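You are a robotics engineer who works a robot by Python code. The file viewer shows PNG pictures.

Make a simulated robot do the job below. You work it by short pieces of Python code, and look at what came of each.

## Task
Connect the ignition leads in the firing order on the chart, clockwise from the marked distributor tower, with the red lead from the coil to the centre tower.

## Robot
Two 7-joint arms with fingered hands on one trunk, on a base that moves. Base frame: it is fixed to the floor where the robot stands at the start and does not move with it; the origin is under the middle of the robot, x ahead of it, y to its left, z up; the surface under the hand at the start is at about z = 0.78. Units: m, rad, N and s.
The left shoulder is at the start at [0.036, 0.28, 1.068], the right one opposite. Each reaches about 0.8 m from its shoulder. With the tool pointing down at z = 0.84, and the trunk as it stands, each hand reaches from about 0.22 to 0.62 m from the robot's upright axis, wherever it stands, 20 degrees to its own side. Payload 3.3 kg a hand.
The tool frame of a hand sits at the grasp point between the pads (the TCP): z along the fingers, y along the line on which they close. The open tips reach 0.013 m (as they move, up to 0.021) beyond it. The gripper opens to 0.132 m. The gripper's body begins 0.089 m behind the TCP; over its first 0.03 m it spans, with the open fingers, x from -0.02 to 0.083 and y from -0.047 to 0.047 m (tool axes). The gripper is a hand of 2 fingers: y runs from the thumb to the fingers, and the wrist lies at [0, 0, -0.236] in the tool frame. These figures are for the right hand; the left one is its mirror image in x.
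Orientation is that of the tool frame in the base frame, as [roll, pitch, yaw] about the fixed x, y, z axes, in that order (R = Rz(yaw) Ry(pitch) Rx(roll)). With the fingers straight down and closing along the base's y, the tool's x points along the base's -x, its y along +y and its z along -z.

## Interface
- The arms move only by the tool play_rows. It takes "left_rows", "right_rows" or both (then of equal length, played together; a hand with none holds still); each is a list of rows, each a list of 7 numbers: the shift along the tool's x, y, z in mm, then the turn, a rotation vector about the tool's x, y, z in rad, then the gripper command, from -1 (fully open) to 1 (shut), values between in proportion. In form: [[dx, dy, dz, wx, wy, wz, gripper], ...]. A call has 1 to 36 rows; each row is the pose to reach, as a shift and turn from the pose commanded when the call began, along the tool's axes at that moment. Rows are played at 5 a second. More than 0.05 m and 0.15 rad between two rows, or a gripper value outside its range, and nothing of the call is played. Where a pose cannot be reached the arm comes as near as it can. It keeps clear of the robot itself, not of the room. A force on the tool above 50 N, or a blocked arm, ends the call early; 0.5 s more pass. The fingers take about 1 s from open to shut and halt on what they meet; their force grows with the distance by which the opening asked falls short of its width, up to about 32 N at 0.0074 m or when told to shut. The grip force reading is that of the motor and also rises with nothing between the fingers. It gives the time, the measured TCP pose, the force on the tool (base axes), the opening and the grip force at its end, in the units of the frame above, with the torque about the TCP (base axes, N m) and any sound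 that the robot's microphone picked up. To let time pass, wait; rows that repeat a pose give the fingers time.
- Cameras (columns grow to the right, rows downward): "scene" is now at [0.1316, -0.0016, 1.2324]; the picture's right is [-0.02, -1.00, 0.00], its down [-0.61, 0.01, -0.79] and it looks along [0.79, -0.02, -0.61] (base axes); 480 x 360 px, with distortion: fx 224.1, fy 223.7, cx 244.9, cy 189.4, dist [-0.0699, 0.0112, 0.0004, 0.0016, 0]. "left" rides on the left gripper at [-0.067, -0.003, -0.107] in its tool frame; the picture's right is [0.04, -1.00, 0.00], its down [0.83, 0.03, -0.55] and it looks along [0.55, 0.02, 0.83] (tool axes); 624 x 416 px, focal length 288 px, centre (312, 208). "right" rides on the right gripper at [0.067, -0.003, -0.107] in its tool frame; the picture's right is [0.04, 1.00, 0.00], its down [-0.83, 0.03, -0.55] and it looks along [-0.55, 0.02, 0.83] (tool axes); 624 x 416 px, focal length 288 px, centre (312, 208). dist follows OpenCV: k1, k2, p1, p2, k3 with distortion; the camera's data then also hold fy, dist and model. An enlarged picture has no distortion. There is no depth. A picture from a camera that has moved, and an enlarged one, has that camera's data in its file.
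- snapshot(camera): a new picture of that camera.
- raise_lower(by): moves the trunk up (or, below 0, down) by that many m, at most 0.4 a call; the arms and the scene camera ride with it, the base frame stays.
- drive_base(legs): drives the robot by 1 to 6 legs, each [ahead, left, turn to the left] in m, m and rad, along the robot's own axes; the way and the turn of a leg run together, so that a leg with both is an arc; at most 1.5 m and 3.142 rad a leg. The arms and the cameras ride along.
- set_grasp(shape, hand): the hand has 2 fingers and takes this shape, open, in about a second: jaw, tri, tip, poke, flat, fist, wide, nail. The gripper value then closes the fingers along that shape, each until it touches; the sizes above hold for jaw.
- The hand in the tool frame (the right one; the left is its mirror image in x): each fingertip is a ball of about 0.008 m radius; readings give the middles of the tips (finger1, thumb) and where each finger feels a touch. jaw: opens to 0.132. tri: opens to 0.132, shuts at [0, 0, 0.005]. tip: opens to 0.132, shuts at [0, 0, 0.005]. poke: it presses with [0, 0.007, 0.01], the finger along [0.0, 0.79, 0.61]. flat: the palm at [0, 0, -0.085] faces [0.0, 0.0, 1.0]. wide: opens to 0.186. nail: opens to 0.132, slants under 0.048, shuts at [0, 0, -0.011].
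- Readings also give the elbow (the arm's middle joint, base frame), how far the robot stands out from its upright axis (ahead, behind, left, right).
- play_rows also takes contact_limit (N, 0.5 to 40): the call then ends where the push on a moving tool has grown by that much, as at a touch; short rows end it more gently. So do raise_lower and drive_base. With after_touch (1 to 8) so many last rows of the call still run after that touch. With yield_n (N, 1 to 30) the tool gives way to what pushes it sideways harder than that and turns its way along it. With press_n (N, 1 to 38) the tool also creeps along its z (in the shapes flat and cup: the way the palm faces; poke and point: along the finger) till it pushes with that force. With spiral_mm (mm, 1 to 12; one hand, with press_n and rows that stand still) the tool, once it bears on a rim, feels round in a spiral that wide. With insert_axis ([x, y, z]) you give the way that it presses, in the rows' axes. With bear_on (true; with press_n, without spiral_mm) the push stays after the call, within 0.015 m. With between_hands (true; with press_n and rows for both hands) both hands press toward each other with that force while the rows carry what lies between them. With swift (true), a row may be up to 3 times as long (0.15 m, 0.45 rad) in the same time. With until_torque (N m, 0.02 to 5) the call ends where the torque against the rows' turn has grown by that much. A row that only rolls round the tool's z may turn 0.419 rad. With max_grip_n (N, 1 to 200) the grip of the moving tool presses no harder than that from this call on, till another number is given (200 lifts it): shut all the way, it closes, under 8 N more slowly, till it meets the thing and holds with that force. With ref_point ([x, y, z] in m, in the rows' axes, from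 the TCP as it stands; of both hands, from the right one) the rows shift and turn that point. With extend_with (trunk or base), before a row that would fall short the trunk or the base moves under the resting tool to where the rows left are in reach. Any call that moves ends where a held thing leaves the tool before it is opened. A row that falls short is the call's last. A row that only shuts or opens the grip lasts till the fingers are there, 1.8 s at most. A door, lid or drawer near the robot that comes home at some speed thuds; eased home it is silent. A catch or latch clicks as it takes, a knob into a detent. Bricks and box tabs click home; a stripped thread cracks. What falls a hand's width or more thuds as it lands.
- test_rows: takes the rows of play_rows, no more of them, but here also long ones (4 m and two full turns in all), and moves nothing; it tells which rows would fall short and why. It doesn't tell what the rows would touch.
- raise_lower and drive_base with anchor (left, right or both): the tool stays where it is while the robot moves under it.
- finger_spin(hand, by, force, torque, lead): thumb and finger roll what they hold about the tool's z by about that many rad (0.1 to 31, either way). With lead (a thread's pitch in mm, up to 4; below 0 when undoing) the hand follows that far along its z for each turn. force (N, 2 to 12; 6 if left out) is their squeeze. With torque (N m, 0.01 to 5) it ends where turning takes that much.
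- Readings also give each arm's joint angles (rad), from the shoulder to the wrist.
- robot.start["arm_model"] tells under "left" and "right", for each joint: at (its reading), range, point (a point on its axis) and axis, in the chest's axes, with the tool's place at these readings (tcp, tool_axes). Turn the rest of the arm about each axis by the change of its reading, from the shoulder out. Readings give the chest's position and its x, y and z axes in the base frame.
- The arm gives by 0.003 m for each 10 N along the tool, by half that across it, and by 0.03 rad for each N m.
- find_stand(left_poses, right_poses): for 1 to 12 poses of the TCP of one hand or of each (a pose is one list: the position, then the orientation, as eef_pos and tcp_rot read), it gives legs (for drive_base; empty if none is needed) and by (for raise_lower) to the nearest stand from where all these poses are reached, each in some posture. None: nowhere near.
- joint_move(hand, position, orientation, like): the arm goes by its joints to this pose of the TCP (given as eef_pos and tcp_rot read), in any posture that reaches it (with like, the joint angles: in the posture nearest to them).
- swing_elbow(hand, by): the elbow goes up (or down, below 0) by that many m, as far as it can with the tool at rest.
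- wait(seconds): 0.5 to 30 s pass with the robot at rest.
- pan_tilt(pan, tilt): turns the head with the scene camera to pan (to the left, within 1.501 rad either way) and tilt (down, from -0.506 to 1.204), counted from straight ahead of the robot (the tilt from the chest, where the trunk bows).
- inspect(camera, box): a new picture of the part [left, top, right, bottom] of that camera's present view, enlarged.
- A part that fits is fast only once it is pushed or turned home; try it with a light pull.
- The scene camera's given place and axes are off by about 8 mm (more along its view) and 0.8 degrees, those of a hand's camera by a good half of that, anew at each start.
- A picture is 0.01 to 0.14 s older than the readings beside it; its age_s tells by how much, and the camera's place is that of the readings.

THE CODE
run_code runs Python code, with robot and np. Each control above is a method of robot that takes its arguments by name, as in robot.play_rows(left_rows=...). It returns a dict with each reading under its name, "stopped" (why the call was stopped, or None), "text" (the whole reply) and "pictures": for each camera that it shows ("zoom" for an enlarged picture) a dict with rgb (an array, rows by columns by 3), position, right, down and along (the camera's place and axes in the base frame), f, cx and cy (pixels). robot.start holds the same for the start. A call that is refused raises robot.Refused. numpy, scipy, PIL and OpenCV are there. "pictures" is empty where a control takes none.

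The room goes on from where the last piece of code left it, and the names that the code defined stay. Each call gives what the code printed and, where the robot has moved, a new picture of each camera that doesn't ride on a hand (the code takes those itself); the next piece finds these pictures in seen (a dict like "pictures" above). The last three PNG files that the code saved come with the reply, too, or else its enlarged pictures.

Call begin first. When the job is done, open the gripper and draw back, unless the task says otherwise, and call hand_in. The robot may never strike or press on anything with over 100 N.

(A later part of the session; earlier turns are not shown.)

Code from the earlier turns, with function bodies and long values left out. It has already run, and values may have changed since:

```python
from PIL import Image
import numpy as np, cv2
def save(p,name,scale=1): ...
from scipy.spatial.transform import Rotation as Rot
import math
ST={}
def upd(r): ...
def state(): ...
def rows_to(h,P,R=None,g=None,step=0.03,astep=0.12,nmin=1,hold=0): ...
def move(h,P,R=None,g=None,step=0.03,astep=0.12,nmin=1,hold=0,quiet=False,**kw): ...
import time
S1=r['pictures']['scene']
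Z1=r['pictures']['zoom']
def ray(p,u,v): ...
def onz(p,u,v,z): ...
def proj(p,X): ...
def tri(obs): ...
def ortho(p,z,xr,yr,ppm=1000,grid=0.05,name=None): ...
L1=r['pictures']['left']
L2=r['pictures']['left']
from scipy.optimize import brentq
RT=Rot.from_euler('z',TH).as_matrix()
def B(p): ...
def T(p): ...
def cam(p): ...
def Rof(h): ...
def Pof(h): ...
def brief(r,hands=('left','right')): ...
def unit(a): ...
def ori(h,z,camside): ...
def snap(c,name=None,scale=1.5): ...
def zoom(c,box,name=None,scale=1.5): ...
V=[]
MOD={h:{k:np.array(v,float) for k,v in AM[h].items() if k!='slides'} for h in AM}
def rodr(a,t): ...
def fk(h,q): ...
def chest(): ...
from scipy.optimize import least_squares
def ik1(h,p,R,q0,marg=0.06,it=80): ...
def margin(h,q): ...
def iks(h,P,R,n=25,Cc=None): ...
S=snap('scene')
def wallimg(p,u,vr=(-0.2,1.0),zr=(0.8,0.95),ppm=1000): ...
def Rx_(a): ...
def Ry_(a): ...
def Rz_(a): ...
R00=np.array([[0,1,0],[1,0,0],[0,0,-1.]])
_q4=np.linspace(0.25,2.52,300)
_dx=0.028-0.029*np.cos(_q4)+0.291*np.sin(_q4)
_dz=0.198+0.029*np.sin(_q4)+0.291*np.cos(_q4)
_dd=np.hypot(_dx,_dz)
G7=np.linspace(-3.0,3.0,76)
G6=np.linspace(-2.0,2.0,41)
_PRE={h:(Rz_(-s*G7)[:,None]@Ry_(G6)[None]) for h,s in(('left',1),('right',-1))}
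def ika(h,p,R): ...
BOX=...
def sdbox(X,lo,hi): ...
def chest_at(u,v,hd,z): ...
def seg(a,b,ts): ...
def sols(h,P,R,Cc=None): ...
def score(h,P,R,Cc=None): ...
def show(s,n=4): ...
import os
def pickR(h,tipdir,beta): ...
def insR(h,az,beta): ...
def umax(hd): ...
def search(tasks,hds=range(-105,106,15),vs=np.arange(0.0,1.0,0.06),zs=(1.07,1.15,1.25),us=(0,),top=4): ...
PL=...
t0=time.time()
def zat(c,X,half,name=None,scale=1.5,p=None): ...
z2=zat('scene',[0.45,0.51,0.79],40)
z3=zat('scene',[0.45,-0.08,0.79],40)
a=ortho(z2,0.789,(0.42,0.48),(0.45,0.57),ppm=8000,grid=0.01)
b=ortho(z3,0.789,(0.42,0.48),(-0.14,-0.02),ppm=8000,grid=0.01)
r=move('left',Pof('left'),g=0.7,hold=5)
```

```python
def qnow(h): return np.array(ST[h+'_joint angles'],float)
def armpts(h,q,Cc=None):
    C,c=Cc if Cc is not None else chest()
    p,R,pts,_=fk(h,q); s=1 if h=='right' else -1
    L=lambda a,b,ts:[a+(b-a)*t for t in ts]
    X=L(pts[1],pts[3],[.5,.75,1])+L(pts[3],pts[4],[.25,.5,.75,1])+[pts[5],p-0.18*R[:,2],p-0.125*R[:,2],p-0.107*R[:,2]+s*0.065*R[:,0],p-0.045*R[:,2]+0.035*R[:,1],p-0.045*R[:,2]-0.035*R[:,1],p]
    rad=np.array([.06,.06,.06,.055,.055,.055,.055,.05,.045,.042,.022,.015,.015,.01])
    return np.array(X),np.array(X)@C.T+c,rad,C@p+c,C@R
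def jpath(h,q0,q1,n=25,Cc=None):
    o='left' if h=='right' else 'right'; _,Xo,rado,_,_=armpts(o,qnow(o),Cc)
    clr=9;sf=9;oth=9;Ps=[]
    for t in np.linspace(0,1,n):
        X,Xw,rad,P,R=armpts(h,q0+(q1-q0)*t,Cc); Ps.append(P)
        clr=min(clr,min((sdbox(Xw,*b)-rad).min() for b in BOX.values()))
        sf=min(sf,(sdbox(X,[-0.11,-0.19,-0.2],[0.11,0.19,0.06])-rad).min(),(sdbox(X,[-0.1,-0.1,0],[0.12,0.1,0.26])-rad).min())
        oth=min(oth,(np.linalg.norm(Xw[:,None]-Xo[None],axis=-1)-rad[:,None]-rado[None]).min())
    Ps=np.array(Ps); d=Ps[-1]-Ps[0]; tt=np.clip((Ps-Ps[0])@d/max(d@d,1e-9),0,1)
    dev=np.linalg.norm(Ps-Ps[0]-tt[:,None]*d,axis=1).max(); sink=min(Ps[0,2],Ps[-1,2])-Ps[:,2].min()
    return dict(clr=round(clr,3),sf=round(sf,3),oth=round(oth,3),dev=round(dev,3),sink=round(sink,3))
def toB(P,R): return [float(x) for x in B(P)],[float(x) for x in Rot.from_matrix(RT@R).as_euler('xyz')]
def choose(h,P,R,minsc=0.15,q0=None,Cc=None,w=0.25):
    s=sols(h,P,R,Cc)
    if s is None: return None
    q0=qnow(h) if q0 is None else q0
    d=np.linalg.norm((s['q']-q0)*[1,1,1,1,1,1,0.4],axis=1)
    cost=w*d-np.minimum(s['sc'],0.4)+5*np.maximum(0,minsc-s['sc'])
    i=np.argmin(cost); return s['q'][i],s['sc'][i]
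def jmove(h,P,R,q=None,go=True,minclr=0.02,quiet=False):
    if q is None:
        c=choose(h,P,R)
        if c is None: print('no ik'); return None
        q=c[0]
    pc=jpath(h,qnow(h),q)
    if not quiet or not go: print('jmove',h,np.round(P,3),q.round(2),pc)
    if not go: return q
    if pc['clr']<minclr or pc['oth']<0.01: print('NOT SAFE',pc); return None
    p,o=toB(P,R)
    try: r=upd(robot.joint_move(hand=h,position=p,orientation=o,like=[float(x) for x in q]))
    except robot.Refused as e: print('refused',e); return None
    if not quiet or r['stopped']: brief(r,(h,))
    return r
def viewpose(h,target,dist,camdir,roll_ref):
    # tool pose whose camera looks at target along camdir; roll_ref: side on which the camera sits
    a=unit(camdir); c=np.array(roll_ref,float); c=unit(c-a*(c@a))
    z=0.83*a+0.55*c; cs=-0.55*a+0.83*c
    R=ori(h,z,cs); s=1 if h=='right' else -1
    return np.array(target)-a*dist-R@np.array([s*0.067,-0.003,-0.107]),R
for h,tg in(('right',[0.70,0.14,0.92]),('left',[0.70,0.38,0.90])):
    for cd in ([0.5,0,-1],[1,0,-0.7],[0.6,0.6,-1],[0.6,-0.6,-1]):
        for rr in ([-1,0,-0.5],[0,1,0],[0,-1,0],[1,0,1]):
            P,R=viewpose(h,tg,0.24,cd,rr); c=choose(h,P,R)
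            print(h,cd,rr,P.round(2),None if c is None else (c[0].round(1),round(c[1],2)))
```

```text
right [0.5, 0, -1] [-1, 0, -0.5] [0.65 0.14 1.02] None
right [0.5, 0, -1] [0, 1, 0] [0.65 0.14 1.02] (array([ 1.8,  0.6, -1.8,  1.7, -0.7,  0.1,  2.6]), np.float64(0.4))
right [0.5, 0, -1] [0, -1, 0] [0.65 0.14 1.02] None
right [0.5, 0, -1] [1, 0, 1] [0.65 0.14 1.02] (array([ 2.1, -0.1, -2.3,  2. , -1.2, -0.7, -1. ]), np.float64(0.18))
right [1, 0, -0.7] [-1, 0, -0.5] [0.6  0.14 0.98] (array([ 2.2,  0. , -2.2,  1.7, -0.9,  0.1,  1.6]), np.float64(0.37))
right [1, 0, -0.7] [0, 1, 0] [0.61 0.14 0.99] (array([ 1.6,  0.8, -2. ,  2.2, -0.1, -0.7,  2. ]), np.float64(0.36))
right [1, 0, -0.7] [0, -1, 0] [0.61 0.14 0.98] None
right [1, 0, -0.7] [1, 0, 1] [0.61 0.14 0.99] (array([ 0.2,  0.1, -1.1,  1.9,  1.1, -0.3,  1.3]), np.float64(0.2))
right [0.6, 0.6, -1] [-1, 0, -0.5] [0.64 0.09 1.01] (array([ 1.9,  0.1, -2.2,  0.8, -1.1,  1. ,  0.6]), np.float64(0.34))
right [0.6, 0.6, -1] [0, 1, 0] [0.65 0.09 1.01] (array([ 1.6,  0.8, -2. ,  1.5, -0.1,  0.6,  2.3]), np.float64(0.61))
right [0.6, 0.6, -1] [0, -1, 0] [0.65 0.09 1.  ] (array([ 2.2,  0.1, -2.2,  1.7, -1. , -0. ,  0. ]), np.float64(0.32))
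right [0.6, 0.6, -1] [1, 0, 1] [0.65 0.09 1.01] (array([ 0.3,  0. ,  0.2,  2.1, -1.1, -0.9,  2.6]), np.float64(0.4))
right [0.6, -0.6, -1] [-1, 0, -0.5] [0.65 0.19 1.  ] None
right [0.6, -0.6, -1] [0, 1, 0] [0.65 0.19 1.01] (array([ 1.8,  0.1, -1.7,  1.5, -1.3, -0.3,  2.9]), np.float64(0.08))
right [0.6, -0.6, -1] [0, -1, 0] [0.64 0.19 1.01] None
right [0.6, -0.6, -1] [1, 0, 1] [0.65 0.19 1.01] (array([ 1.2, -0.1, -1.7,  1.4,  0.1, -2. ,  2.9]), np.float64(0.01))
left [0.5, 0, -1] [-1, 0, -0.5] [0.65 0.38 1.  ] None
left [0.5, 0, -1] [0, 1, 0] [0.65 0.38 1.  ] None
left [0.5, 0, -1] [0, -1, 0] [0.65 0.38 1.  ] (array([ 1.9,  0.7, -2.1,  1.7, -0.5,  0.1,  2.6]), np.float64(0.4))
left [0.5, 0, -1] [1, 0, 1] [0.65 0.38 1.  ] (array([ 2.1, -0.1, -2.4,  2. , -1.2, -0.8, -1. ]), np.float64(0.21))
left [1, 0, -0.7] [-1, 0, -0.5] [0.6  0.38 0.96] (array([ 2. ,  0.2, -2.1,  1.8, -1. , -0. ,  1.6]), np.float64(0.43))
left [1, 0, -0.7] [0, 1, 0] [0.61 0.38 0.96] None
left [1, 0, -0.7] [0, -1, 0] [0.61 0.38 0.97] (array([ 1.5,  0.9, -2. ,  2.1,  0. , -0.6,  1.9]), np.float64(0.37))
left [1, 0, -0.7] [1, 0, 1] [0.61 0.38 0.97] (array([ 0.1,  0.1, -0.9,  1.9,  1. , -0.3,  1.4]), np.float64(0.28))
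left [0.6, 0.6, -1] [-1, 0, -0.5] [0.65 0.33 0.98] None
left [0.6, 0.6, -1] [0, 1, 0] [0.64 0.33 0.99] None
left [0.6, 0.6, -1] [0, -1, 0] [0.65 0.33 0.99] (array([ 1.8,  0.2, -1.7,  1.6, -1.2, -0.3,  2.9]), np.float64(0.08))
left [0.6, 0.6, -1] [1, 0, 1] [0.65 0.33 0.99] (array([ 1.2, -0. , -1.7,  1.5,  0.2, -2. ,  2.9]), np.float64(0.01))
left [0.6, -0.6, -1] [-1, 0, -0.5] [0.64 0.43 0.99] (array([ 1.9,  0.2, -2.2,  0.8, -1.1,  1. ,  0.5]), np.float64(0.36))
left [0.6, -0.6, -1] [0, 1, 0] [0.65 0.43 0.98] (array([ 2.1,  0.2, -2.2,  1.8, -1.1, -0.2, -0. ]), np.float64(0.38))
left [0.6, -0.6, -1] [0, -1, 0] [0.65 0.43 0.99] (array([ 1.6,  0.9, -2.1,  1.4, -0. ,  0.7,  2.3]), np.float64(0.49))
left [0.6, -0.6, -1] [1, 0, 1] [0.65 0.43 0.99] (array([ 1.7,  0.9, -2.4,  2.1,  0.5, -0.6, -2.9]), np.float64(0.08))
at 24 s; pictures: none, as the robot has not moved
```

```python
SK={'coil':[0.7203,0.0135,0.931],'NR':[0.680,0.105,0.930],'NL':[0.680,0.149,0.930],'C':[0.702,0.127,0.930],'FR':[0.724,0.105,0.930],'FL':[0.724,0.149,0.930],'c4':[0.7005,0.241,0.896],'c3':[0.7005,0.321,0.896],'c2':[0.7005,0.401,0.896],'c1':[0.7005,0.481,0.896]}
SK={k:np.array(v) for k,v in SK.items()}
from scipy import ndimage as ndi
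def findhole(p,k,win=0.016,ppm=5000):
    X=SK[k]; uv=proj(p,X); H,W=p['rgb'].shape[:2]
    if not(10<uv[0]<W-10 and 10<uv[1]<H-10): return None,None
    im=ortho(p,X[2],(X[0]-win,X[0]+win),(X[1]-win,X[1]+win),ppm=ppm,grid=0)[:int(2*win*ppm)-1,:int(2*win*ppm)-1].copy()
    g=im.astype(float)[...,1]+im.astype(float)[...,2]
    r=(0.0072 if k[0]=='c' and k!='coil' else 0.0043)*ppm
    n=int(r+0.0022*ppm); yy,xx=np.mgrid[-n:n+1,-n:n+1]; d=np.hypot(xx,yy)
    ring=np.exp(-((d-(r+0.0005*ppm))/(0.0007*ppm))**2); disc=1/(1+np.exp((d-(r-0.0008*ppm))/1.0))
    K=(ring/ring.sum()-disc/disc.sum()).astype(np.float32)
    m=cv2.matchTemplate(g.astype(np.float32),K,cv2.TM_CCOEFF_NORMED)
    i,j=np.unravel_index(m.argmax(),m.shape); sc=m[i,j]
    if 0<i<m.shape[0]-1 and 0<j<m.shape[1]-1:
        di=0.5*(m[i-1,j]-m[i+1,j])/(m[i-1,j]-2*sc+m[i+1,j]); dj=0.5*(m[i,j-1]-m[i,j+1])/(m[i,j-1]-2*sc+m[i,j+1])
    else: di=dj=0; sc=0
    ci,cj=i+n+di,j+n+dj
    cv2.circle(im,(int(round(cj)),int(round(ci))),int(r),(0,255,0) if sc>0.6 else (255,0,0),1); cv2.putText(im,'%s %.2f'%(k,sc),(2,12),0,0.4,(255,255,0),1)
    Y=np.array([X[0]+win-ci/ppm,X[1]+win-cj/ppm,X[2]])
    return (Y,proj(p,Y),sc),im
def sheet(views,name,keys=None):
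    rows=[]
    for p in views:
        row=[]
        for k in keys or SK:
            o,im=findhole(p,k); row.append(cv2.resize(im,(110,110)) if im is not None else np.zeros((110,110,3),np.uint8))
        rows.append(np.hstack(row))
    Image.fromarray(np.vstack(rows)).save(name)
r=move('left',Pof('left'),g=-1,hold=5,quiet=True)
tg=[0.70,0.14,0.92]
for cd,rr,dist in [([0.6,0.6,-1],[-1,0,-0.5],0.27),([0.6,0.6,-1],[0,-1,0],0.26),([1,0,-0.7],[-1,0,-0.5],0.26),([0.5,0,-1],[0,1,0],0.26),([1,0,-0.7],[0,1,0],0.26),([0.6,0.6,-1],[0,1,0],0.26)]:
    P,R=viewpose('right',tg,dist,cd,rr); r=jmove('right',P,R)
    if r is None: continue
    state(); V.append(snap('right'))
sheet(V,'a.png')
```

```text
jmove right [0.631 0.077 1.029] [ 2.    0.23 -2.22  0.97 -1.03  1.    0.68] {'clr': np.float64(0.094), 'sf': np.float64(-0.007), 'oth': np.float64(0.139), 'dev': np.float64(0.005), 'sink': np.float64(0.0)}
t=27.6 stopped=None
 right P [0.6305 0.076  1.0288] z [-0.097  0.397 -0.913] y [-0.204  0.89   0.408] F [-0.5  0.   0.5] T [-0.01 -0.01  0.01] open 0.1319 gf 0.0
    q [1.988, 0.241, -2.182, 0.972, -1.068, 0.967, 0.658] elb [ 0.43 -0.08  1.32]
jmove right [0.637 0.076 1.019] [ 2.21  0.12 -2.21  1.77 -1.05 -0.04  0.04] {'clr': np.float64(0.069), 'sf': np.float64(0.043), 'oth': np.float64(0.204), 'dev': np.float64(0.021), 'sink': np.float64(0.017)}
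t=29.7 stopped=None
 right P [0.6373 0.0764 1.0193] z [ 0.51  -0.108 -0.853] y [-0.858 -0.002 -0.513] F [-0.5  0.5 -0.5] T [-0.    0.01  0.  ] open 0.1320 gf 0.0
    q [2.196, 0.134, -2.185, 1.778, -1.07, -0.052, 0.031] elb [ 0.4  -0.05  1.37]
jmove right [0.589 0.143 0.994] [ 2.11  0.08 -2.04  1.74 -1.1   0.07  1.64] {'clr': np.float64(0.076), 'sf': np.float64(0.037), 'oth': np.float64(0.166), 'dev': np.float64(0.002), 'sink': np.float64(0.0)}
t=32.1 stopped=None
 right P [0.5885 0.1432 0.9932] z [ 0.364  0.    -0.931] y [0.001 1.    0.001] F [0.  0.  0.4] T [0.04 0.01 0.  ] open 0.1320 gf 0.1
    q [2.115, 0.079, -2.046, 1.751, -1.087, 0.068, 1.648] elb [ 0.42 -0.04  1.36]
jmove right [0.643 0.143 1.041] [ 1.82  0.62 -1.71  1.72 -0.81  0.07  2.6 ] {'clr': np.float64(0.083), 'sf': np.float64(0.037), 'oth': np.float64(0.168), 'dev': np.float64(0.024), 'sink': np.float64(0.0)}
t=34.8 stopped=None
 right P [0.6432 0.1433 1.0407] z [ 0.37   0.551 -0.748] y [0.896 0.003 0.445] F [ 0.6 -0.3  0.2] T [-0.   -0.02  0.  ] open 0.1320 gf 0.0
    q [1.785, 0.627, -1.662, 1.719, -0.848, 0.052, 2.587] elb [ 0.41 -0.18  1.27]
jmove right [0.592 0.143 0.999] [ 1.49  0.84 -1.82  2.24 -0.23 -0.72  2.04] {'clr': np.float64(0.074), 'sf': np.float64(0.107), 'oth': np.float64(0.204), 'dev': np.float64(0.019), 'sink': np.float64(0.0)}
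t=36.6 stopped=None
 right P [0.5921 0.1433 0.9993] z [ 0.679  0.555 -0.48 ] y [0.576 0.002 0.817] F [-0.5  0.   0.3] T [0.01 0.02 0.03] open 0.1320 gf 0.1
    q [1.421, 0.857, -1.73, 2.239, -0.276, -0.719, 2.023] elb [ 0.37 -0.24  1.18]
jmove right [0.641 0.082 1.025] [ 1.55  0.91 -1.76  1.53 -0.32  0.59  2.2 ] {'clr': np.float64(0.057), 'sf': np.float64(0.132), 'oth': np.float64(0.242), 'dev': np.float64(0.027), 'sink': np.float64(0.009)}
t=39.0 stopped=None
 right P [0.6402 0.081  1.0249] z [ 0.25   0.874 -0.417] y [0.856 0.002 0.517] F [-0.4  0.6 -1.1] T [ 0.01  0.01 -0.02] open 0.1320 gf 0.1
    q [1.504, 0.913, -1.672, 1.531, -0.389, 0.585, 2.161] elb [ 0.36 -0.25  1.2 ]
at 40 s; pictures: scene, a.png
```

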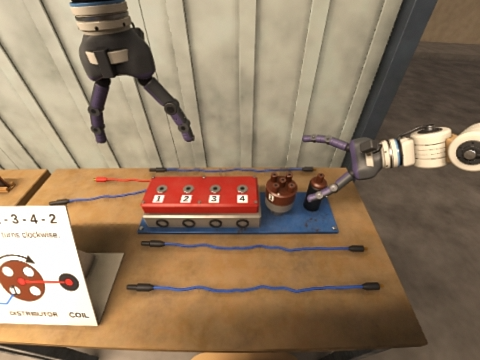

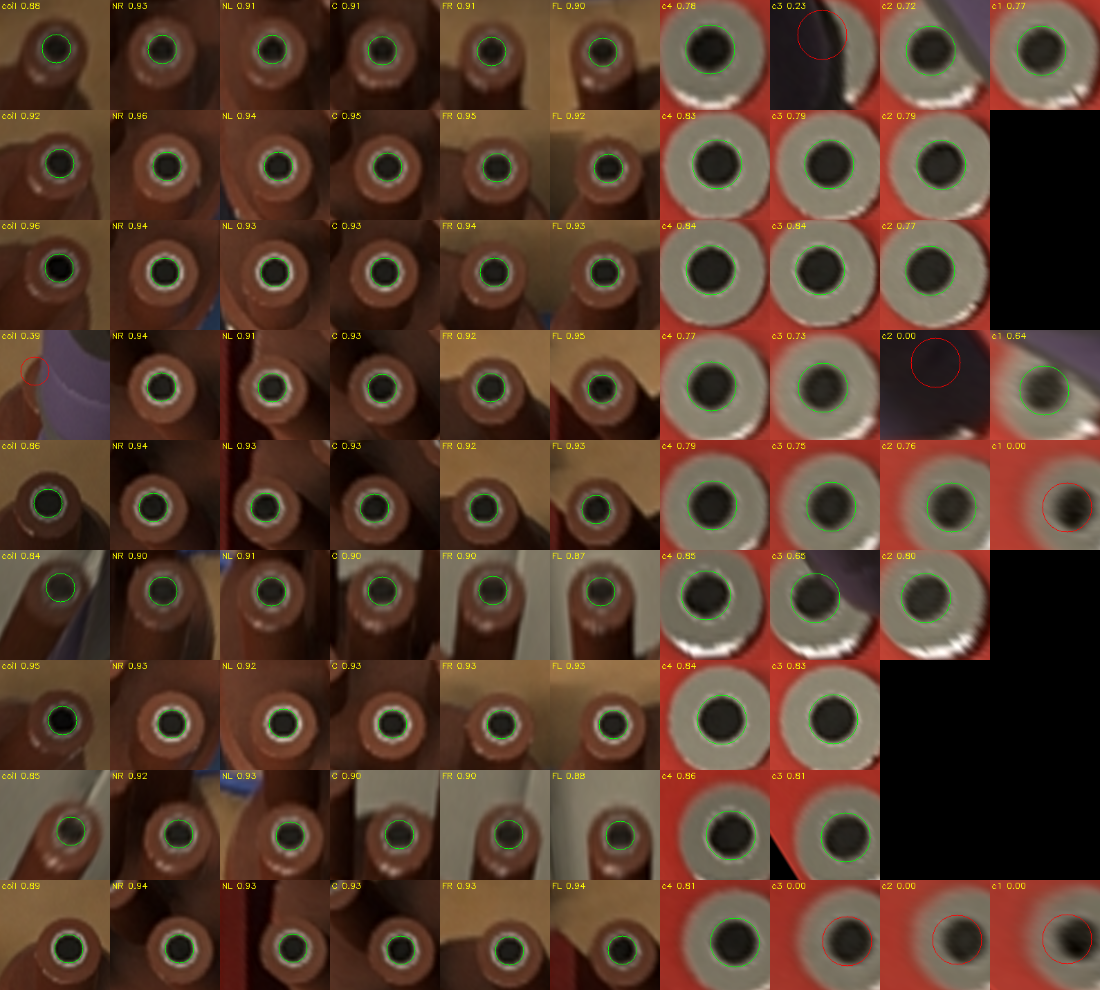

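```python
_jp=jpath
def jpath(*a,**k): return {kk:float(v) for kk,v in _jp(*a,**k).items()}
r=jmove('right',[0.50,-0.08,1.08],ori('right',[0.5,0.5,-0.7],[0,1,1]))
VL=[]
for tg,cd,rr,dist in [([0.7,0.38,0.9],[0.6,-0.6,-1],[0,1,0],0.28),([0.7,0.38,0.9],[0.6,-0.6,-1],[-1,0,-0.5],0.29),([0.7,0.36,0.9],[1,0,-0.7],[-1,0,-0.5],0.29),([0.7,0.36,0.9],[0.5,0,-1],[0,-1,0],0.28),([0.7,0.36,0.9],[1,0,-0.7],[0,-1,0],0.28),([0.7,0.30,0.9],[0.6,-0.6,-1],[0,-1,0],0.29),([0.7,0.2,0.92],[0.6,-0.9,-0.8],[0,-1,-1],0.29)]:
    P,R=viewpose('left',tg,dist,cd,rr); r=jmove('left',P,R)
    if r is None: continue
    state(); VL.append(snap('left'))
sheet(VL,'a.png')
```

```text
jmove right [ 0.5  -0.08  1.08] [ 0.31  1.93 -0.22  2.32 -0.57  0.29  2.76] {'clr': 0.085, 'sf': 0.137, 'oth': 0.326, 'dev': 0.039, 'sink': 0.0}
t=42.0 stopped=None
 right P [ 0.4994 -0.0806  1.0785] z [ 0.502  0.501 -0.705] y [ 0.861 -0.361  0.357] F [ 0.2 -0.3 -0.1] T [ 0.03  0.01 -0.01] open 0.1320 gf 0.0
    q [0.333, 1.897, -0.232, 2.321, -0.602, 0.278, 2.751] elb [ 0.15 -0.32  1.31]
jmove left [0.628 0.453 1.014] [ 2.28  0.22 -2.34  1.91 -0.94 -0.08  0.04] {'clr': 0.106, 'sf': 0.04, 'oth': 0.426, 'dev': 0.007, 'sink': 0.0}
t=44.0 stopped=None
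 left P [0.6272 0.4533 1.0139] z [ 0.514  0.107 -0.851] y [-0.856 -0.003 -0.517] F [-0.2 -0.1  0.6] T [ 0.03 -0.02 -0.01] open 0.1309 gf 0.0
    q [2.269, 0.241, -2.304, 1.925, -0.976, -0.096, 0.045] elb [0.4  0.57 1.38]
jmove left [0.622 0.452 1.024] [ 2.02  0.37 -2.21  1.06 -1.08  0.95  0.6 ] {'clr': 0.091, 'sf': 0.06, 'oth': 0.433, 'dev': 0.018, 'sink': 0.015}
t=46.2 stopped=None
 left P [0.6206 0.4505 1.0235] z [-0.096 -0.4   -0.912] y [-0.201 -0.889  0.411] F [-0.4  0.9 -0.7] T [-0.01 -0.01  0.03] open 0.1309 gf 0.0
    q [2.002, 0.382, -2.164, 1.072, -1.114, 0.915, 0.586] elb [0.42 0.61 1.32]
jmove left [0.564 0.357 0.991] [ 2.26  0.06 -2.21  1.93 -0.89  0.08  1.8 ] {'clr': 0.098, 'sf': 0.035, 'oth': 0.369, 'dev': 0.01, 'sink': 0.0}
t=49.2 stopped=None
 left P [0.5629 0.356  0.9914] z [ 0.368 -0.    -0.93 ] y [ 0.    -1.     0.001] F [ 0.6 -0.7 -1.2] T [ 0.03  0.03 -0.06] open 0.1309 gf 0.0
    q [2.255, 0.068, -2.203, 1.937, -0.906, 0.065, 1.803] elb [0.4  0.52 1.39]
jmove left [0.634 0.357 1.039] [ 1.81  0.69 -1.71  1.79 -0.82  0.05  2.6 ] {'clr': 0.106, 'sf': 0.036, 'oth': 0.363, 'dev': 0.04, 'sink': 0.0}
t=51.9 stopped=None
 left P [0.6338 0.3549 1.0406] z [ 0.376 -0.549 -0.746] y [0.893 0.    0.45 ] F [ 0.3 -0.2  0.3] T [0.   0.02 0.04] open 0.1309 gf 0.1
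    q [1.749, 0.696, -1.625, 1.789, -0.869, 0.017, 2.574] elb [0.4  0.69 1.26]
jmove left [0.576 0.357 0.991] [ 1.15  0.93 -1.47  2.29 -0.32 -0.75  1.88] {'clr': 0.075, 'sf': 0.115, 'oth': 0.399, 'dev': 0.023, 'sink': 0.0}
t=54.0 stopped=None
 left P [0.5751 0.3568 0.9914] z [ 0.687 -0.548 -0.478] y [0.572 0.002 0.82 ] F [ 0.3 -0.  -0.8] T [-0.03  0.    0.  ] open 0.1309 gf 0.0
    q [1.173, 0.939, -1.524, 2.299, -0.286, -0.752, 1.876] elb [0.34 0.74 1.14]
jmove left [0.627 0.372 1.028] [ 1.34  0.89 -1.42  1.62 -0.53  0.44  2.12] {'clr': 0.075, 'sf': 0.12, 'oth': 0.41, 'dev': 0.026, 'sink': 0.003}
t=56.2 stopped=None
 left P [0.6268 0.372  1.0287] z [ 0.249 -0.871 -0.423] y [ 0.858 -0.003  0.513] F [-0.1  0.2  0.3] T [0.02 0.02 0.05] open 0.1309 gf 0.1
    q [1.328, 0.897, -1.405, 1.634, -0.545, 0.424, 2.121] elb [0.36 0.73 1.18]
jmove left [0.624 0.307 1.018] [ 1.76  0.33 -1.89  1.06 -0.8   0.87  0.92] {'clr': 0.096, 'sf': 0.074, 'oth': 0.39, 'dev': 0.015, 'sink': 0.012}
t=58.4 stopped=None
 left P [0.6236 0.3062 1.0175] z [-0.118 -0.69  -0.714] y [-0.122 -0.704  0.7  ] F [-0.8  0.2  0.3] T [ 0.01 -0.01  0.03] open 0.1309 gf 0.1
    q [1.749, 0.337, -1.874, 1.08, -0.808, 0.845, 0.911] elb [0.44 0.59 1.26]
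at 59 s; pictures: scene, a.png
```

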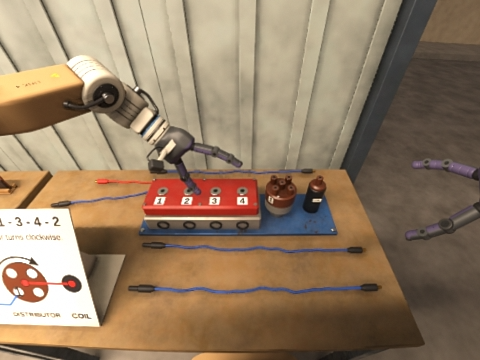

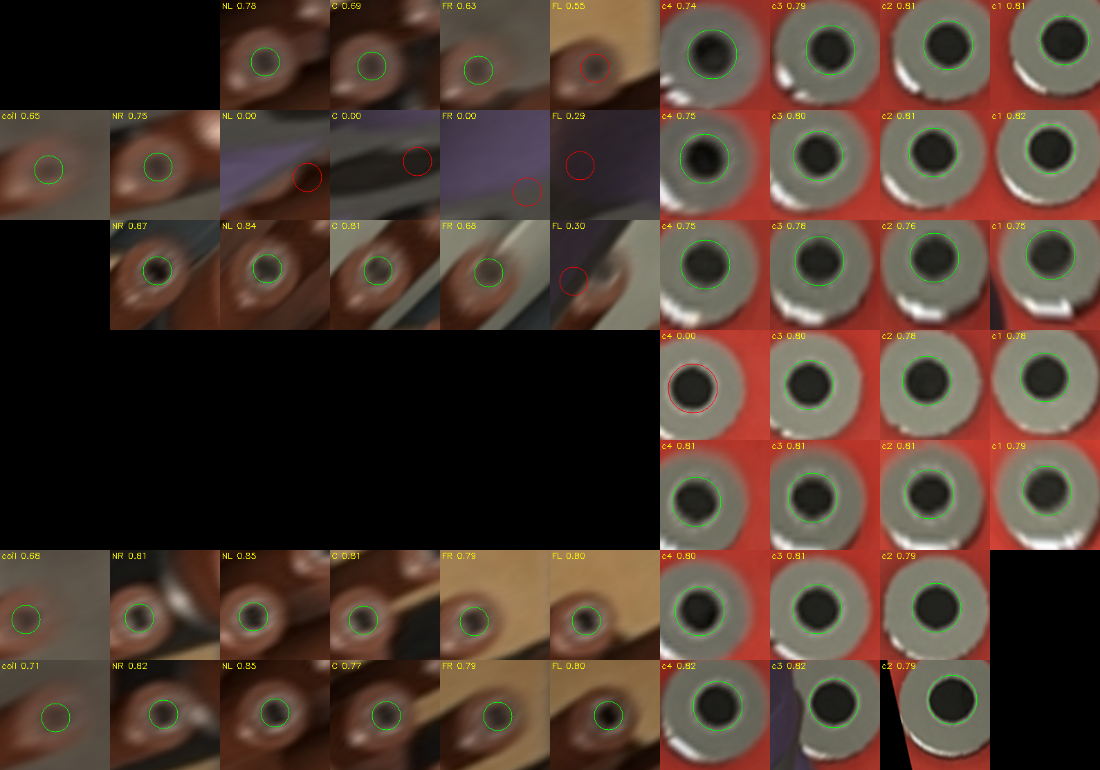

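```python
r=jmove('left',[0.56,0.48,1.10],ori('left',[0.3,-0.4,-0.85],[0,-1,0]),quiet=True)
VS=[]
for pan,tilt in [(0,0.8),(0.45,0.45),(-0.5,1.0)]:
    upd(robot.pan_tilt(pan=pan,tilt=tilt)); state()
    for X in ([0.7,0.09,0.93],[0.7,0.28,0.9],[0.7,0.44,0.9]):
        p=zat('scene',X,40); p['h']='scene'; VS.append(p)
upd(robot.pan_tilt(pan=0,tilt=0.8))
OBS=[]
for p in V+VL+VS:
    for k in SK:
        o,_=findhole(p,k,win=0.02 if k in('c1','c2','c3','c4') or p['h']=='scene' else 0.016)
        if o and o[2]>(0.76 if k in('c1','c2','c3','c4') else 0.8): OBS.append((p,k,o[1]))
print(len(OBS),{h:sum(o[0]['h']==h for o in OBS) for h in('left','right','scene')})
def fix(p,d):
    q=dict(p); M=np.stack([p['right'],p['down'],p['along']],1); U,_,Vt=np.linalg.svd(M); M=U@Vt
    q['position']=p['position']+M@d[:3]; M=M@Rot.from_rotvec(d[3:6]).as_matrix()
    q['right'],q['down'],q['along']=M.T; return q
keys=list(SK); HS=['left','right','scene']
def resid(x,OBS):
    r=[]
    for p,k,uv in OBS:
        q=fix(p,x[6*HS.index(p['h']):][:6]); X=x[18+3*keys.index(k):][:3]
        dist=(X-q['position'])@q['along']
        r+=list((proj(q,X)-uv)/q['f']*dist*1000)
    return np.r_[r,x[:18]/np.tile([.005]*3+[.01]*3,3)*0.3]
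x0=np.r_[np.zeros(18),np.concatenate([SK[k] for k in keys])]
sol=least_squares(resid,x0,args=(OBS,),loss='soft_l1',f_scale=0.4,x_scale=0.001)
x=sol.x; CAL={h:x[6*i:6*i+6] for i,h in enumerate(HS)}
for h in HS: print(h,(CAL[h][:3]*1000).round(1),np.degrees(CAL[h][3:]).round(2))
for i,k in enumerate(keys): print(k,x[18+3*i:][:3].round(4))
rr=resid(x,OBS)[:-18].reshape(-1,2)
for h in HS:
    m=np.array([o[0]['h']==h for o in OBS]); print(h,np.sqrt((rr[m]**2).mean()).round(2),np.abs(rr[m]).max().round(2))
```

```text
130 {'left': 31, 'right': 71, 'scene': 28}
left [-3.2 -5.  -8.1] [-0.47  0.47 -0.03]
right [ 0.6 -3.  -1.5] [ 0.05 -0.18  0.57]
scene [ 0.8  4.9 -1.3] [0.18 0.42 0.3 ]
coil [0.7176 0.0118 0.9299]
NR [0.6763 0.105  0.9305]
NL [0.6769 0.1488 0.9304]
C [0.6983 0.1267 0.9305]
FR [0.7202 0.1046 0.9303]
FL [0.7206 0.1484 0.9303]
c4 [0.6995 0.2416 0.8958]
c3 [0.7004 0.3217 0.8958]
c2 [0.7008 0.4015 0.8964]
c1 [0.7025 0.4819 0.8957]
left 0.55 1.54
right 0.79 2.03
scene 0.17 0.59
at 68 s; pictures: scene, 111_zoom.png, 113_zoom.png, 115_zoom.png
```

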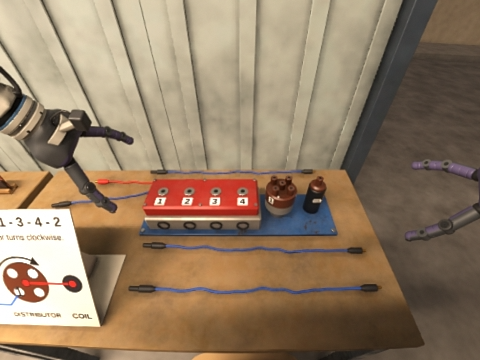

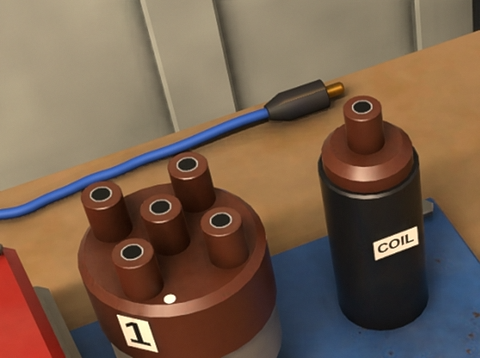

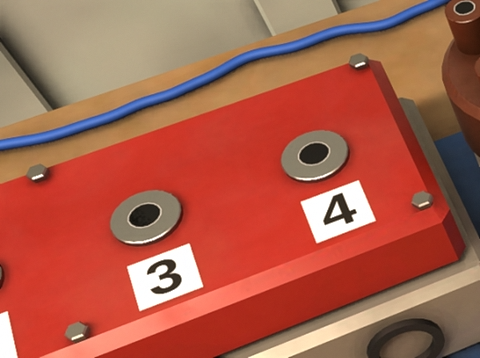

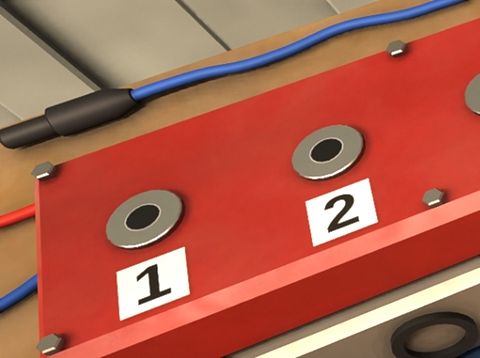

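```python
for p in V+VL:
    m=np.array([o[0] is p for o in OBS])
    loc=p['R'].T@(p['position']-p['P'])
    print(p['h'],m.sum(),rr[m].mean(0).round(2),rr[m].std(0).round(2),(loc*1000).round(1),(p['R'].T@p['along']).round(3),p['age_s'])
def resid2(x,OBS):
    r=[]
    for p,k,uv in OBS:
        i=HS.index(p['h']); q=fix(p,x[6*i:][:6]); X=x[18+3*keys.index(k):][:3]
        q['f']=q['f']*(1+x[48+i])
        dist=(X-q['position'])@q['along']
        r+=list((proj(q,X)-uv)/q['f']*dist*1000)
    return np.r_[r,x[:18]/np.tile([.005]*3+[.01]*3,3)*0.3,x[48:]/0.01*0.3]
sol=least_squares(resid2,np.r_[x,0,0,0],args=(OBS,),loss='soft_l1',f_scale=0.4,x_scale=0.001); x2=sol.x
for i,h in enumerate(HS): print(h,(x2[6*i:6*i+3]*1000).round(1),np.degrees(x2[6*i+3:6*i+6]).round(2),x2[48+i].round(4))
r2=resid2(x2,OBS)[:-21].reshape(-1,2)
for h in HS:
    m=np.array([o[0]['h']==h for o in OBS]); print(h,np.sqrt((r2[m]**2).mean()).round(2),np.abs(r2[m]).max().round(2))
for i,k in enumerate(keys): print(k,x2[18+3*i:][:3].round(4))
```

```text
right 8 [ 0.09 -0.37] [0.1  0.19] [  66.1   -2.8 -107.5] [-0.553  0.024  0.833] 0.098
right 9 [0.73 0.78] [0.51 0.14] [  68.3   -1.7 -106.7] [-0.552  0.022  0.833] 0.093
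right 9 [-1.06 -0.16] [0.13 0.13] [  67.6   -2.5 -105.8] [-0.553  0.026  0.833] 0.076
right 6 [-0.13  1.23] [0.07 0.3 ] [  67.8   -2.2 -106.5] [-0.552  0.025  0.833] 0.075
right 7 [0.05 0.46] [0.13 0.54] [  67.6   -2.3 -106.3] [-0.552  0.023  0.834] 0.083
right 8 [-1.09 -0.51] [0.16 0.15] [  66.7   -2.2 -108.1] [-0.553  0.024  0.833] 0.085
right 8 [-0.31  1.68] [0.11 0.18] [  68.5   -2.3 -106.5] [-0.552  0.022  0.833] 0.1
right 8 [ 0.45 -0.39] [0.19 0.16] [  67.    -3.1 -107.4] [-0.552  0.023  0.834] 0.083
right 8 [ 1.05 -0.49] [0.19 0.14] [  67.    -2.9 -106.9] [-0.552  0.022  0.833] 0.101
left 3 [-1.38 -0.19] [0.11 0.35] [ -66.1   -4.4 -107. ] [0.552 0.023 0.833] 0.072
left 3 [-0.53 -0.08] [0.33 0.36] [ -66.6   -4.5 -108. ] [0.552 0.023 0.834] 0.071
left 5 [-0.07  0.08] [0.11 0.09] [ -66.2   -3.9 -105.7] [0.553 0.023 0.833] 0.072
left 4 [ 0.87 -0.61] [0.15 0.09] [ -64.9   -2.1 -106.9] [0.552 0.021 0.834] 0.081
left 4 [0.19 0.31] [0.06 0.46] [ -67.6   -2.1 -107.2] [0.55  0.021 0.835] 0.096
left 6 [-0.17  0.53] [0.06 0.15] [ -67.8   -3.6 -106. ] [0.552 0.023 0.833] 0.091
left 6 [ 0.26 -0.34] [0.22 0.43] [ -66.8   -1.8 -105.9] [0.554 0.022 0.832] 0.1
left [ -2.7  -4.3 -12.1] [-0.33  0.37 -0.01] 0.0163
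right [ 0.5 -3.1 -1.2] [ 0.04 -0.18  0.58] -0.0005
scene [ 0.8  5.2 -3.7] [0.2  0.41 0.3 ] 0.0043
left 0.5 1.48
right 0.79 2.01
scene 0.18 0.51
coil [0.7176 0.0118 0.9298]
NR [0.6764 0.105  0.9303]
NL [0.6769 0.1488 0.9303]
C [0.6985 0.1267 0.9303]
FR [0.7202 0.1046 0.9302]
FL [0.7207 0.1484 0.9302]
c4 [0.6995 0.2416 0.8957]
c3 [0.7006 0.3217 0.8956]
c2 [0.7009 0.4016 0.8964]
c1 [0.7026 0.4818 0.8957]
at 68 s; pictures: none, as the robot has not moved
```

```python
def viaTCP(p,a):
    if p['h']=='scene': return p
    s=1 if p['h']=='right' else -1
    q=dict(p); q['position']=(1-a)*p['position']+a*(p['P']+p['R']@np.array([s*0.067,-0.0028,-0.1068])); return q
for a in (0,0.5,1):
    mp={id(p):viaTCP(p,a) for p in V+VL+VS}
    O2=[(mp[id(p)],k,uv) for p,k,uv in OBS]
    sol=least_squares(resid,x,args=(O2,),loss='soft_l1',f_scale=0.4,x_scale=0.001); xa=sol.x
    ra=resid(xa,O2)[:-18].reshape(-1,2)
    print(a,[(h,np.sqrt((ra[np.array([o[0]['h']==h for o in OBS])]**2).mean()).round(2),(xa[6*i:6*i+3]*1000).round(1),np.degrees(xa[6*i+3:6*i+6]).round(2)) for i,h in enumerate(HS)])
    print(xa[18:].reshape(-1,3)[[0,3,6,9]].round(4))
for i in range(3):
    r=state(); p=snap('left'); print(r['left_eef_pos'],r['left_tcp_rot'],r['left_joint angles'],p['position'].round(4),r['robot x, y, heading'])
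```

```text
0 [('left', np.float64(0.55), array([-3.2, -5. , -8.1]), array([-0.47,  0.47, -0.03])), ('right', np.float64(0.79), array([ 0.6, -3. , -1.5]), array([ 0.05, -0.18,  0.57])), ('scene', np.float64(0.17), array([ 0.8,  4.9, -1.3]), array([0.18, 0.42, 0.3 ]))]
[[0.7176 0.0118 0.9299]
 [0.6983 0.1267 0.9305]
 [0.6995 0.2416 0.8958]
 [0.7025 0.4819 0.8957]]
0.5 [('left', np.float64(0.34), array([-4.2, -4.7, -7.1]), array([-0.44,  0.7 , -0.02])), ('right', np.float64(0.63), array([ 1. , -4. , -2.1]), array([-0.15, -0.25,  0.55])), ('scene', np.float64(0.14), array([ 0.3,  5.1, -1. ]), array([0.19, 0.46, 0.29]))]
[[0.7178 0.0116 0.9298]
 [0.6987 0.1268 0.9301]
 [0.6997 0.2418 0.8954]
 [0.7018 0.4814 0.8961]]
1 [('left', np.float64(0.56), array([-5.3, -4.5, -6.2]), array([-0.4 ,  0.95, -0.03])), ('right', np.float64(0.64), array([ 1.6, -5. , -2.7]), array([-0.33, -0.33,  0.48])), ('scene', np.float64(0.16), array([-0.2,  5.6, -0.8]), array([0.22, 0.48, 0.28]))]
[[0.7182 0.0113 0.9293]
 [0.699  0.127  0.9296]
 [0.6998 0.2421 0.8949]
 [0.7013 0.4812 0.8961]]
[0.6744, 0.2994, 1.1] [2.774, 0.388, 1.131] [2.155, 0.967, -1.768, 2.0, -1.14, 0.312, 2.676] [0.5156 0.462  1.2171] [0.1977, 0.1943, -0.293]
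[0.6744, 0.2994, 1.1] [2.774, 0.388, 1.131] [2.155, 0.967, -1.768, 2.0, -1.14, 0.312, 2.676] [0.5156 0.462  1.2171] [0.1977, 0.1943, -0.293]
[0.6744, 0.2994, 1.1] [2.774, 0.388, 1.131] [2.155, 0.967, -1.768, 2.0, -1.14, 0.312, 2.676] [0.5156 0.462  1.2171] [0.1977, 0.1943, -0.293]
at 69 s; pictures: scene
```

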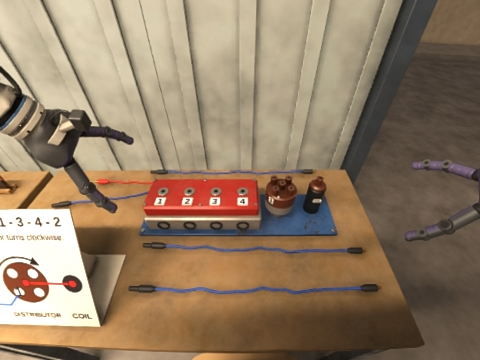

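```python
mp={id(p):viaTCP(p,0.5) for p in V+VL+VS}
O2=[(mp[id(p)],k,uv) for p,k,uv in OBS]
x=least_squares(resid,x,args=(O2,),loss='soft_l1',f_scale=0.4,x_scale=0.001).x
CAL={h:x[6*i:6*i+6].copy() for i,h in enumerate(HS)}
for i,k in enumerate(keys): SK[k]=x[18+3*i:][:3].copy()
print({k:v.round(4).tolist() for k,v in SK.items()})
_snap,_zoom=snap,zoom
def calib(p,c):
    p['h']=c; raw=dict(p); q=fix(viaTCP(p,0.5),CAL[c]); q['raw']=raw; return q
def snap(c,name=None,scale=1.5): return calib(_snap(c,name,scale),c)
def zoom(c,box,name=None,scale=1.5): return calib(_zoom(c,box,name,scale),c)
def draw(p,pts,scale=1.5,rad=None,col=(0,255,0)):
    im=cv2.resize(np.ascontiguousarray(p['rgb']).astype(np.uint8),None,fx=scale,fy=scale,interpolation=cv2.INTER_CUBIC)
    for X in pts:
        uv=proj(p,X)*scale
        if abs(uv).max()>5000: continue
        c=tuple(int(round(a-0.5)) for a in uv); cv2.drawMarker(im,c,col,cv2.MARKER_CROSS,9,1)
        if rad: cv2.circle(im,c,int(rad*p['f']*scale/((np.array(X)-p['position'])@p['along'])),col,1)
    return im
def tips(h): return [Pof(h)+Rof(h)@np.array(t) for t in ST[h+'_fingertips']]
r=move('left',Pof('left'),g=0.7,hold=5,quiet=True); r=move('right',Pof('right'),g=0.7,hold=5,quiet=True); state()
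a=draw(zoom('left',[212,140,412,273]),tips('left'),1,0.008); b=draw(zoom('right',[212,140,412,273]),tips('right'),1,0.008)
Image.fromarray(np.hstack([a,b])).save('a.png')
Zc=fix(cam(Z1),CAL['scene']); Sc=fix(S,CAL['scene']); S1c=fix(cam(S1),CAL['scene'])
print(tri([(Zc,180/2,205/2),(Sc,67,206.5)]), onz(Sc,100,325,0.78), onz(S1c,76,199,0.78))
print(onz(S1c,73,122,1.0))
```

```text
{'coil': [0.7178, 0.0116, 0.9298], 'NR': [0.6768, 0.1051, 0.9299], 'NL': [0.6771, 0.149, 0.93], 'C': [0.6987, 0.1268, 0.9301], 'FR': [0.7204, 0.1047, 0.93], 'FL': [0.721, 0.1485, 0.9299], 'c4': [0.6997, 0.2418, 0.8954], 'c3': [0.7006, 0.3217, 0.8956], 'c2': [0.701, 0.4015, 0.896], 'c1': [0.7018, 0.4814, 0.8961]}
(array([0.46073474, 0.52035434, 1.10653031]), [2.3, 2.3]) [0.36336401 0.58637173 0.78      ] [0.31003683 0.95409671 0.78      ]
[0.53624214 1.08765148 1.        ]
at 77 s; pictures: scene, a.png
```

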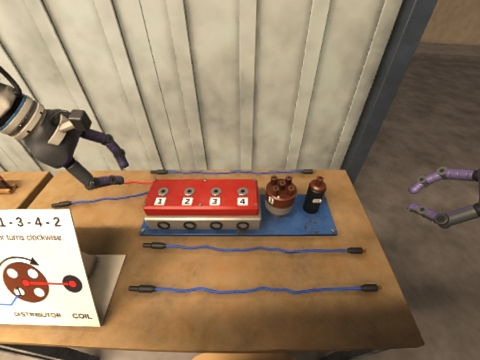

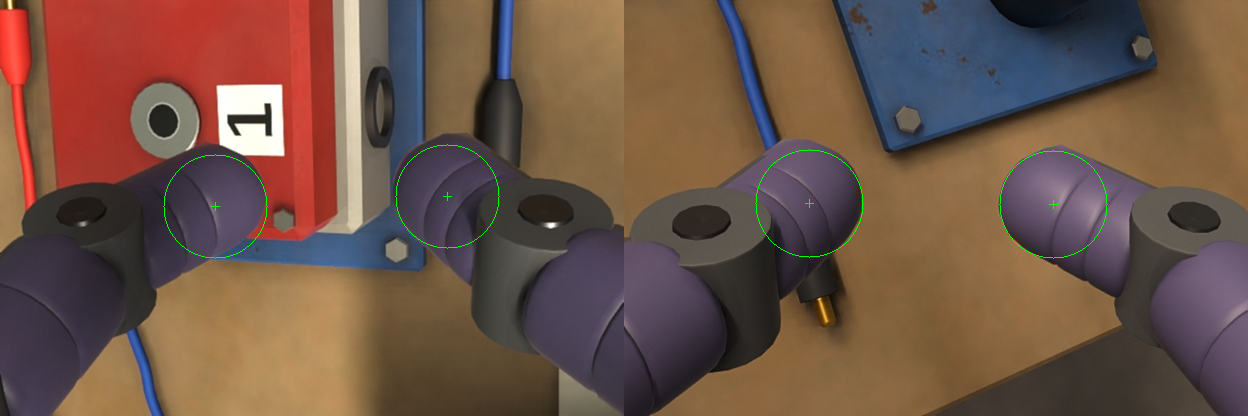

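```python
def onv(p,u,v,vv):
    o,d=ray(p,u,v); return o+d*(vv-o[1])/d[1]
print(onv(Sc,67,206.5,0.586),onv(Zc,180/2,207/2,0.586),onv(S1c,152,144,0.586))
upd(robot.pan_tilt(pan=0.7,tilt=0.75)); state()
S2=snap('scene','a.png',2)
_=ortho(S2,0.789,(0.28,1.05),(0.3,1.2),name='o1.png')
```

```text
[0.50993767 0.586      1.0457014 ] [0.51412034 0.586      1.04811257] [0.51185111 0.586      1.04806625]
at 79 s; pictures: scene, a.png, o1.png
```

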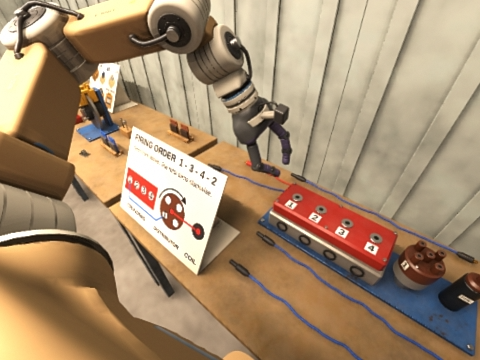

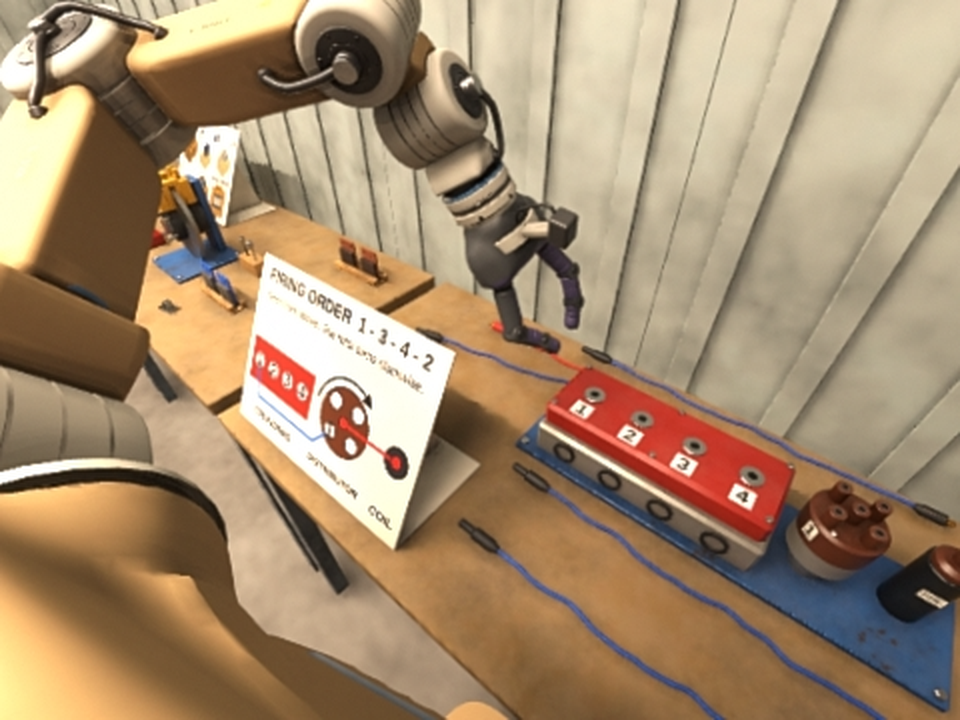

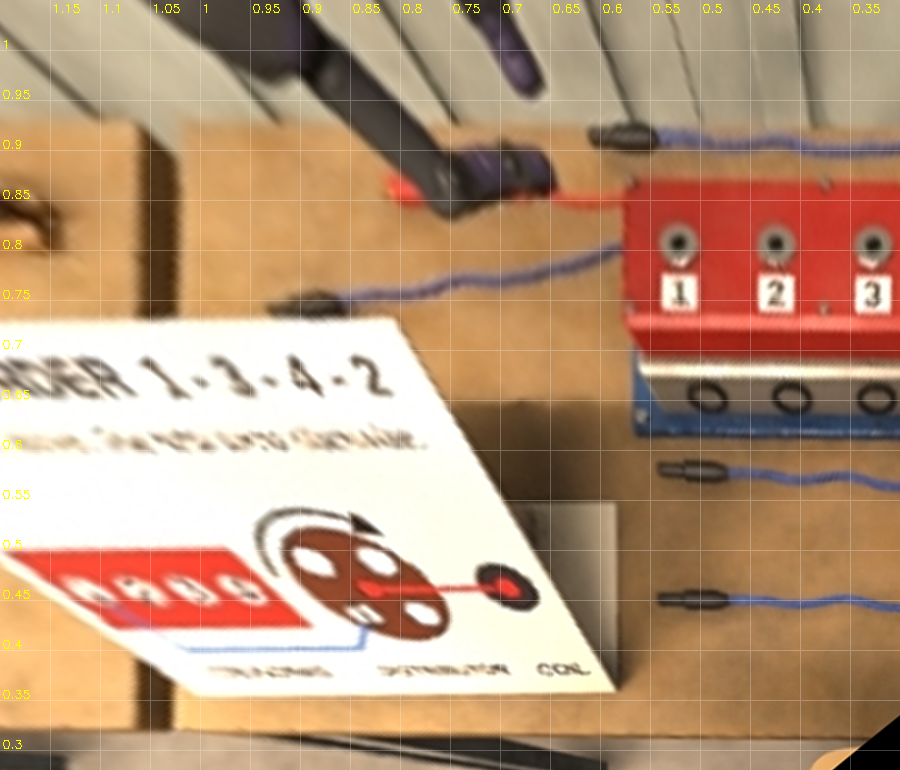

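```python
for a,b in [((440,492),(818,478))]:
    for p in (L1,L2):
        f=lambda z: onz(p,a[0]/1.5,a[1]/1.5,z)[1]+onz(p,b[0]/1.5,b[1]/1.5,z)[1]
        z=brentq(f,0.5,1.25); print(onz(p,a[0]/1.5,a[1]/1.5,z).round(3),onz(p,b[0]/1.5,b[1]/1.5,z).round(3))
del BOX['chart'],BOX['chart2']
BOX['chA']=([0.355,0.585,0.78],[0.55,1.0,0.87]); BOX['chB']=([0.405,0.585,0.78],[0.52,1.0,0.96]); BOX['chC']=([0.455,0.585,0.78],[0.517,1.0,1.05])
def bodyclr(Cc):
    C,c=Cc
    X=np.array([[0.018,0.28,0],[0.018,-0.28,0]]+[[a,b,-0.14] for a in(-0.06,0.06) for b in(-0.14,0,0.14)]); rad=np.array([.08,.08]+[.06]*6)
    return min((sdbox(X@C.T+c,*b)-rad).min() for b in BOX.values())
def search(tasks,hds=range(-105,106,15),vs=np.arange(0.0,1.0,0.06),zs=(1.07,1.15,1.22,1.3),us=(0,),top=4):
    out=[]
    for hd in hds:
        H=math.radians(hd)
        for du in us:
          u=umax(H)-du
          for v in vs:
            for z in zs:
                Cc=chest_at(u,v,H,z); sc=bodyclr(Cc)*10; tot=0
                for t in tasks:
                    if sc<0: break
                    s=score(*t,Cc); sc=min(sc,s); tot+=s
                if sc>0: out.append((round(float(sc),2),round(float(tot),2),hd,round(u,3),round(float(v),2),z))
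    out.sort(reverse=True); return out[:top],len(out)
for k in ('Rl','Cnose','Dnose','Cpin','Dpin'):
    P,t=PL[k]
    for h in('left','right'): print(k,h,search([(h,P,pickR(h,t,50))],top=4))
```

```text
[0.049 0.208 1.133] [ 0.057 -0.208  1.133]
[0.049 0.208 0.984] [ 0.057 -0.208  0.984]
Rl left ([(0.47, 0.47, -60, 0.145, 0.36, 1.15), (0.47, 0.47, -60, 0.145, 0.3, 1.07), (0.47, 0.47, -75, 0.159, 0.6, 1.22), (0.47, 0.47, -75, 0.159, 0.42, 1.15)], 97)
Rl right ([(0.47, 0.47, 105, 0.159, 0.36, 1.15), (0.47, 0.47, 105, 0.159, 0.36, 1.07), (0.47, 0.47, 105, 0.159, 0.3, 1.07), (0.47, 0.47, 90, 0.18, 0.6, 1.3)], 98)
Cnose left ([(0.47, 0.47, -45, 0.141, 0.24, 1.07), (0.47, 0.47, -60, 0.145, 0.66, 1.3), (0.47, 0.47, -60, 0.145, 0.6, 1.3), (0.47, 0.47, -60, 0.145, 0.36, 1.22)], 173)
Cnose right ([(0.47, 0.47, 105, 0.159, 0.54, 1.3), (0.47, 0.47, 105, 0.159, 0.48, 1.3), (0.47, 0.47, 105, 0.159, 0.42, 1.3), (0.47, 0.47, 105, 0.159, 0.42, 1.22)], 155)
Dnose left ([(0.38, 0.38, -60, 0.145, 0.36, 1.07), (0.38, 0.38, -60, 0.145, 0.3, 1.07), (0.38, 0.38, -60, 0.145, 0.24, 1.07), (0.38, 0.38, -60, 0.145, 0.18, 1.07)], 59)
Dnose right ([(0.38, 0.38, 105, 0.159, 0.24, 1.07), (0.38, 0.38, 105, 0.159, 0.18, 1.07), (0.38, 0.38, 90, 0.18, 0.36, 1.22), (0.38, 0.38, 90, 0.18, 0.36, 1.15)], 63)
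Cpin left ([(0.24, 0.24, -30, 0.145, 0.3, 1.07), (0.24, 0.24, -30, 0.145, 0.18, 1.07), (0.24, 0.24, -30, 0.145, 0.12, 1.07), (0.24, 0.24, -45, 0.141, 0.36, 1.22)], 148)
Cpin right ([(0.24, 0.24, 105, 0.159, 0.66, 1.15), (0.24, 0.24, 105, 0.159, 0.6, 1.22), (0.24, 0.24, 105, 0.159, 0.6, 1.15), (0.24, 0.24, 105, 0.159, 0.54, 1.22)], 150)
Dpin left ([(0.39, 0.39, -60, 0.145, 0.12, 1.07), (0.39, 0.39, -60, 0.145, 0.06, 1.07), (0.39, 0.39, -60, 0.145, 0.0, 1.07), (0.39, 0.39, -75, 0.159, 0.3, 1.07)], 62)
Dpin right ([(0.39, 0.39, 105, 0.159, 0.24, 1.07), (0.39, 0.39, 105, 0.159, 0.18, 1.15), (0.39, 0.39, 105, 0.159, 0.18, 1.07), (0.39, 0.39, 105, 0.159, 0.12, 1.15)], 65)
at 79 s; pictures: none, as the robot has not moved
```

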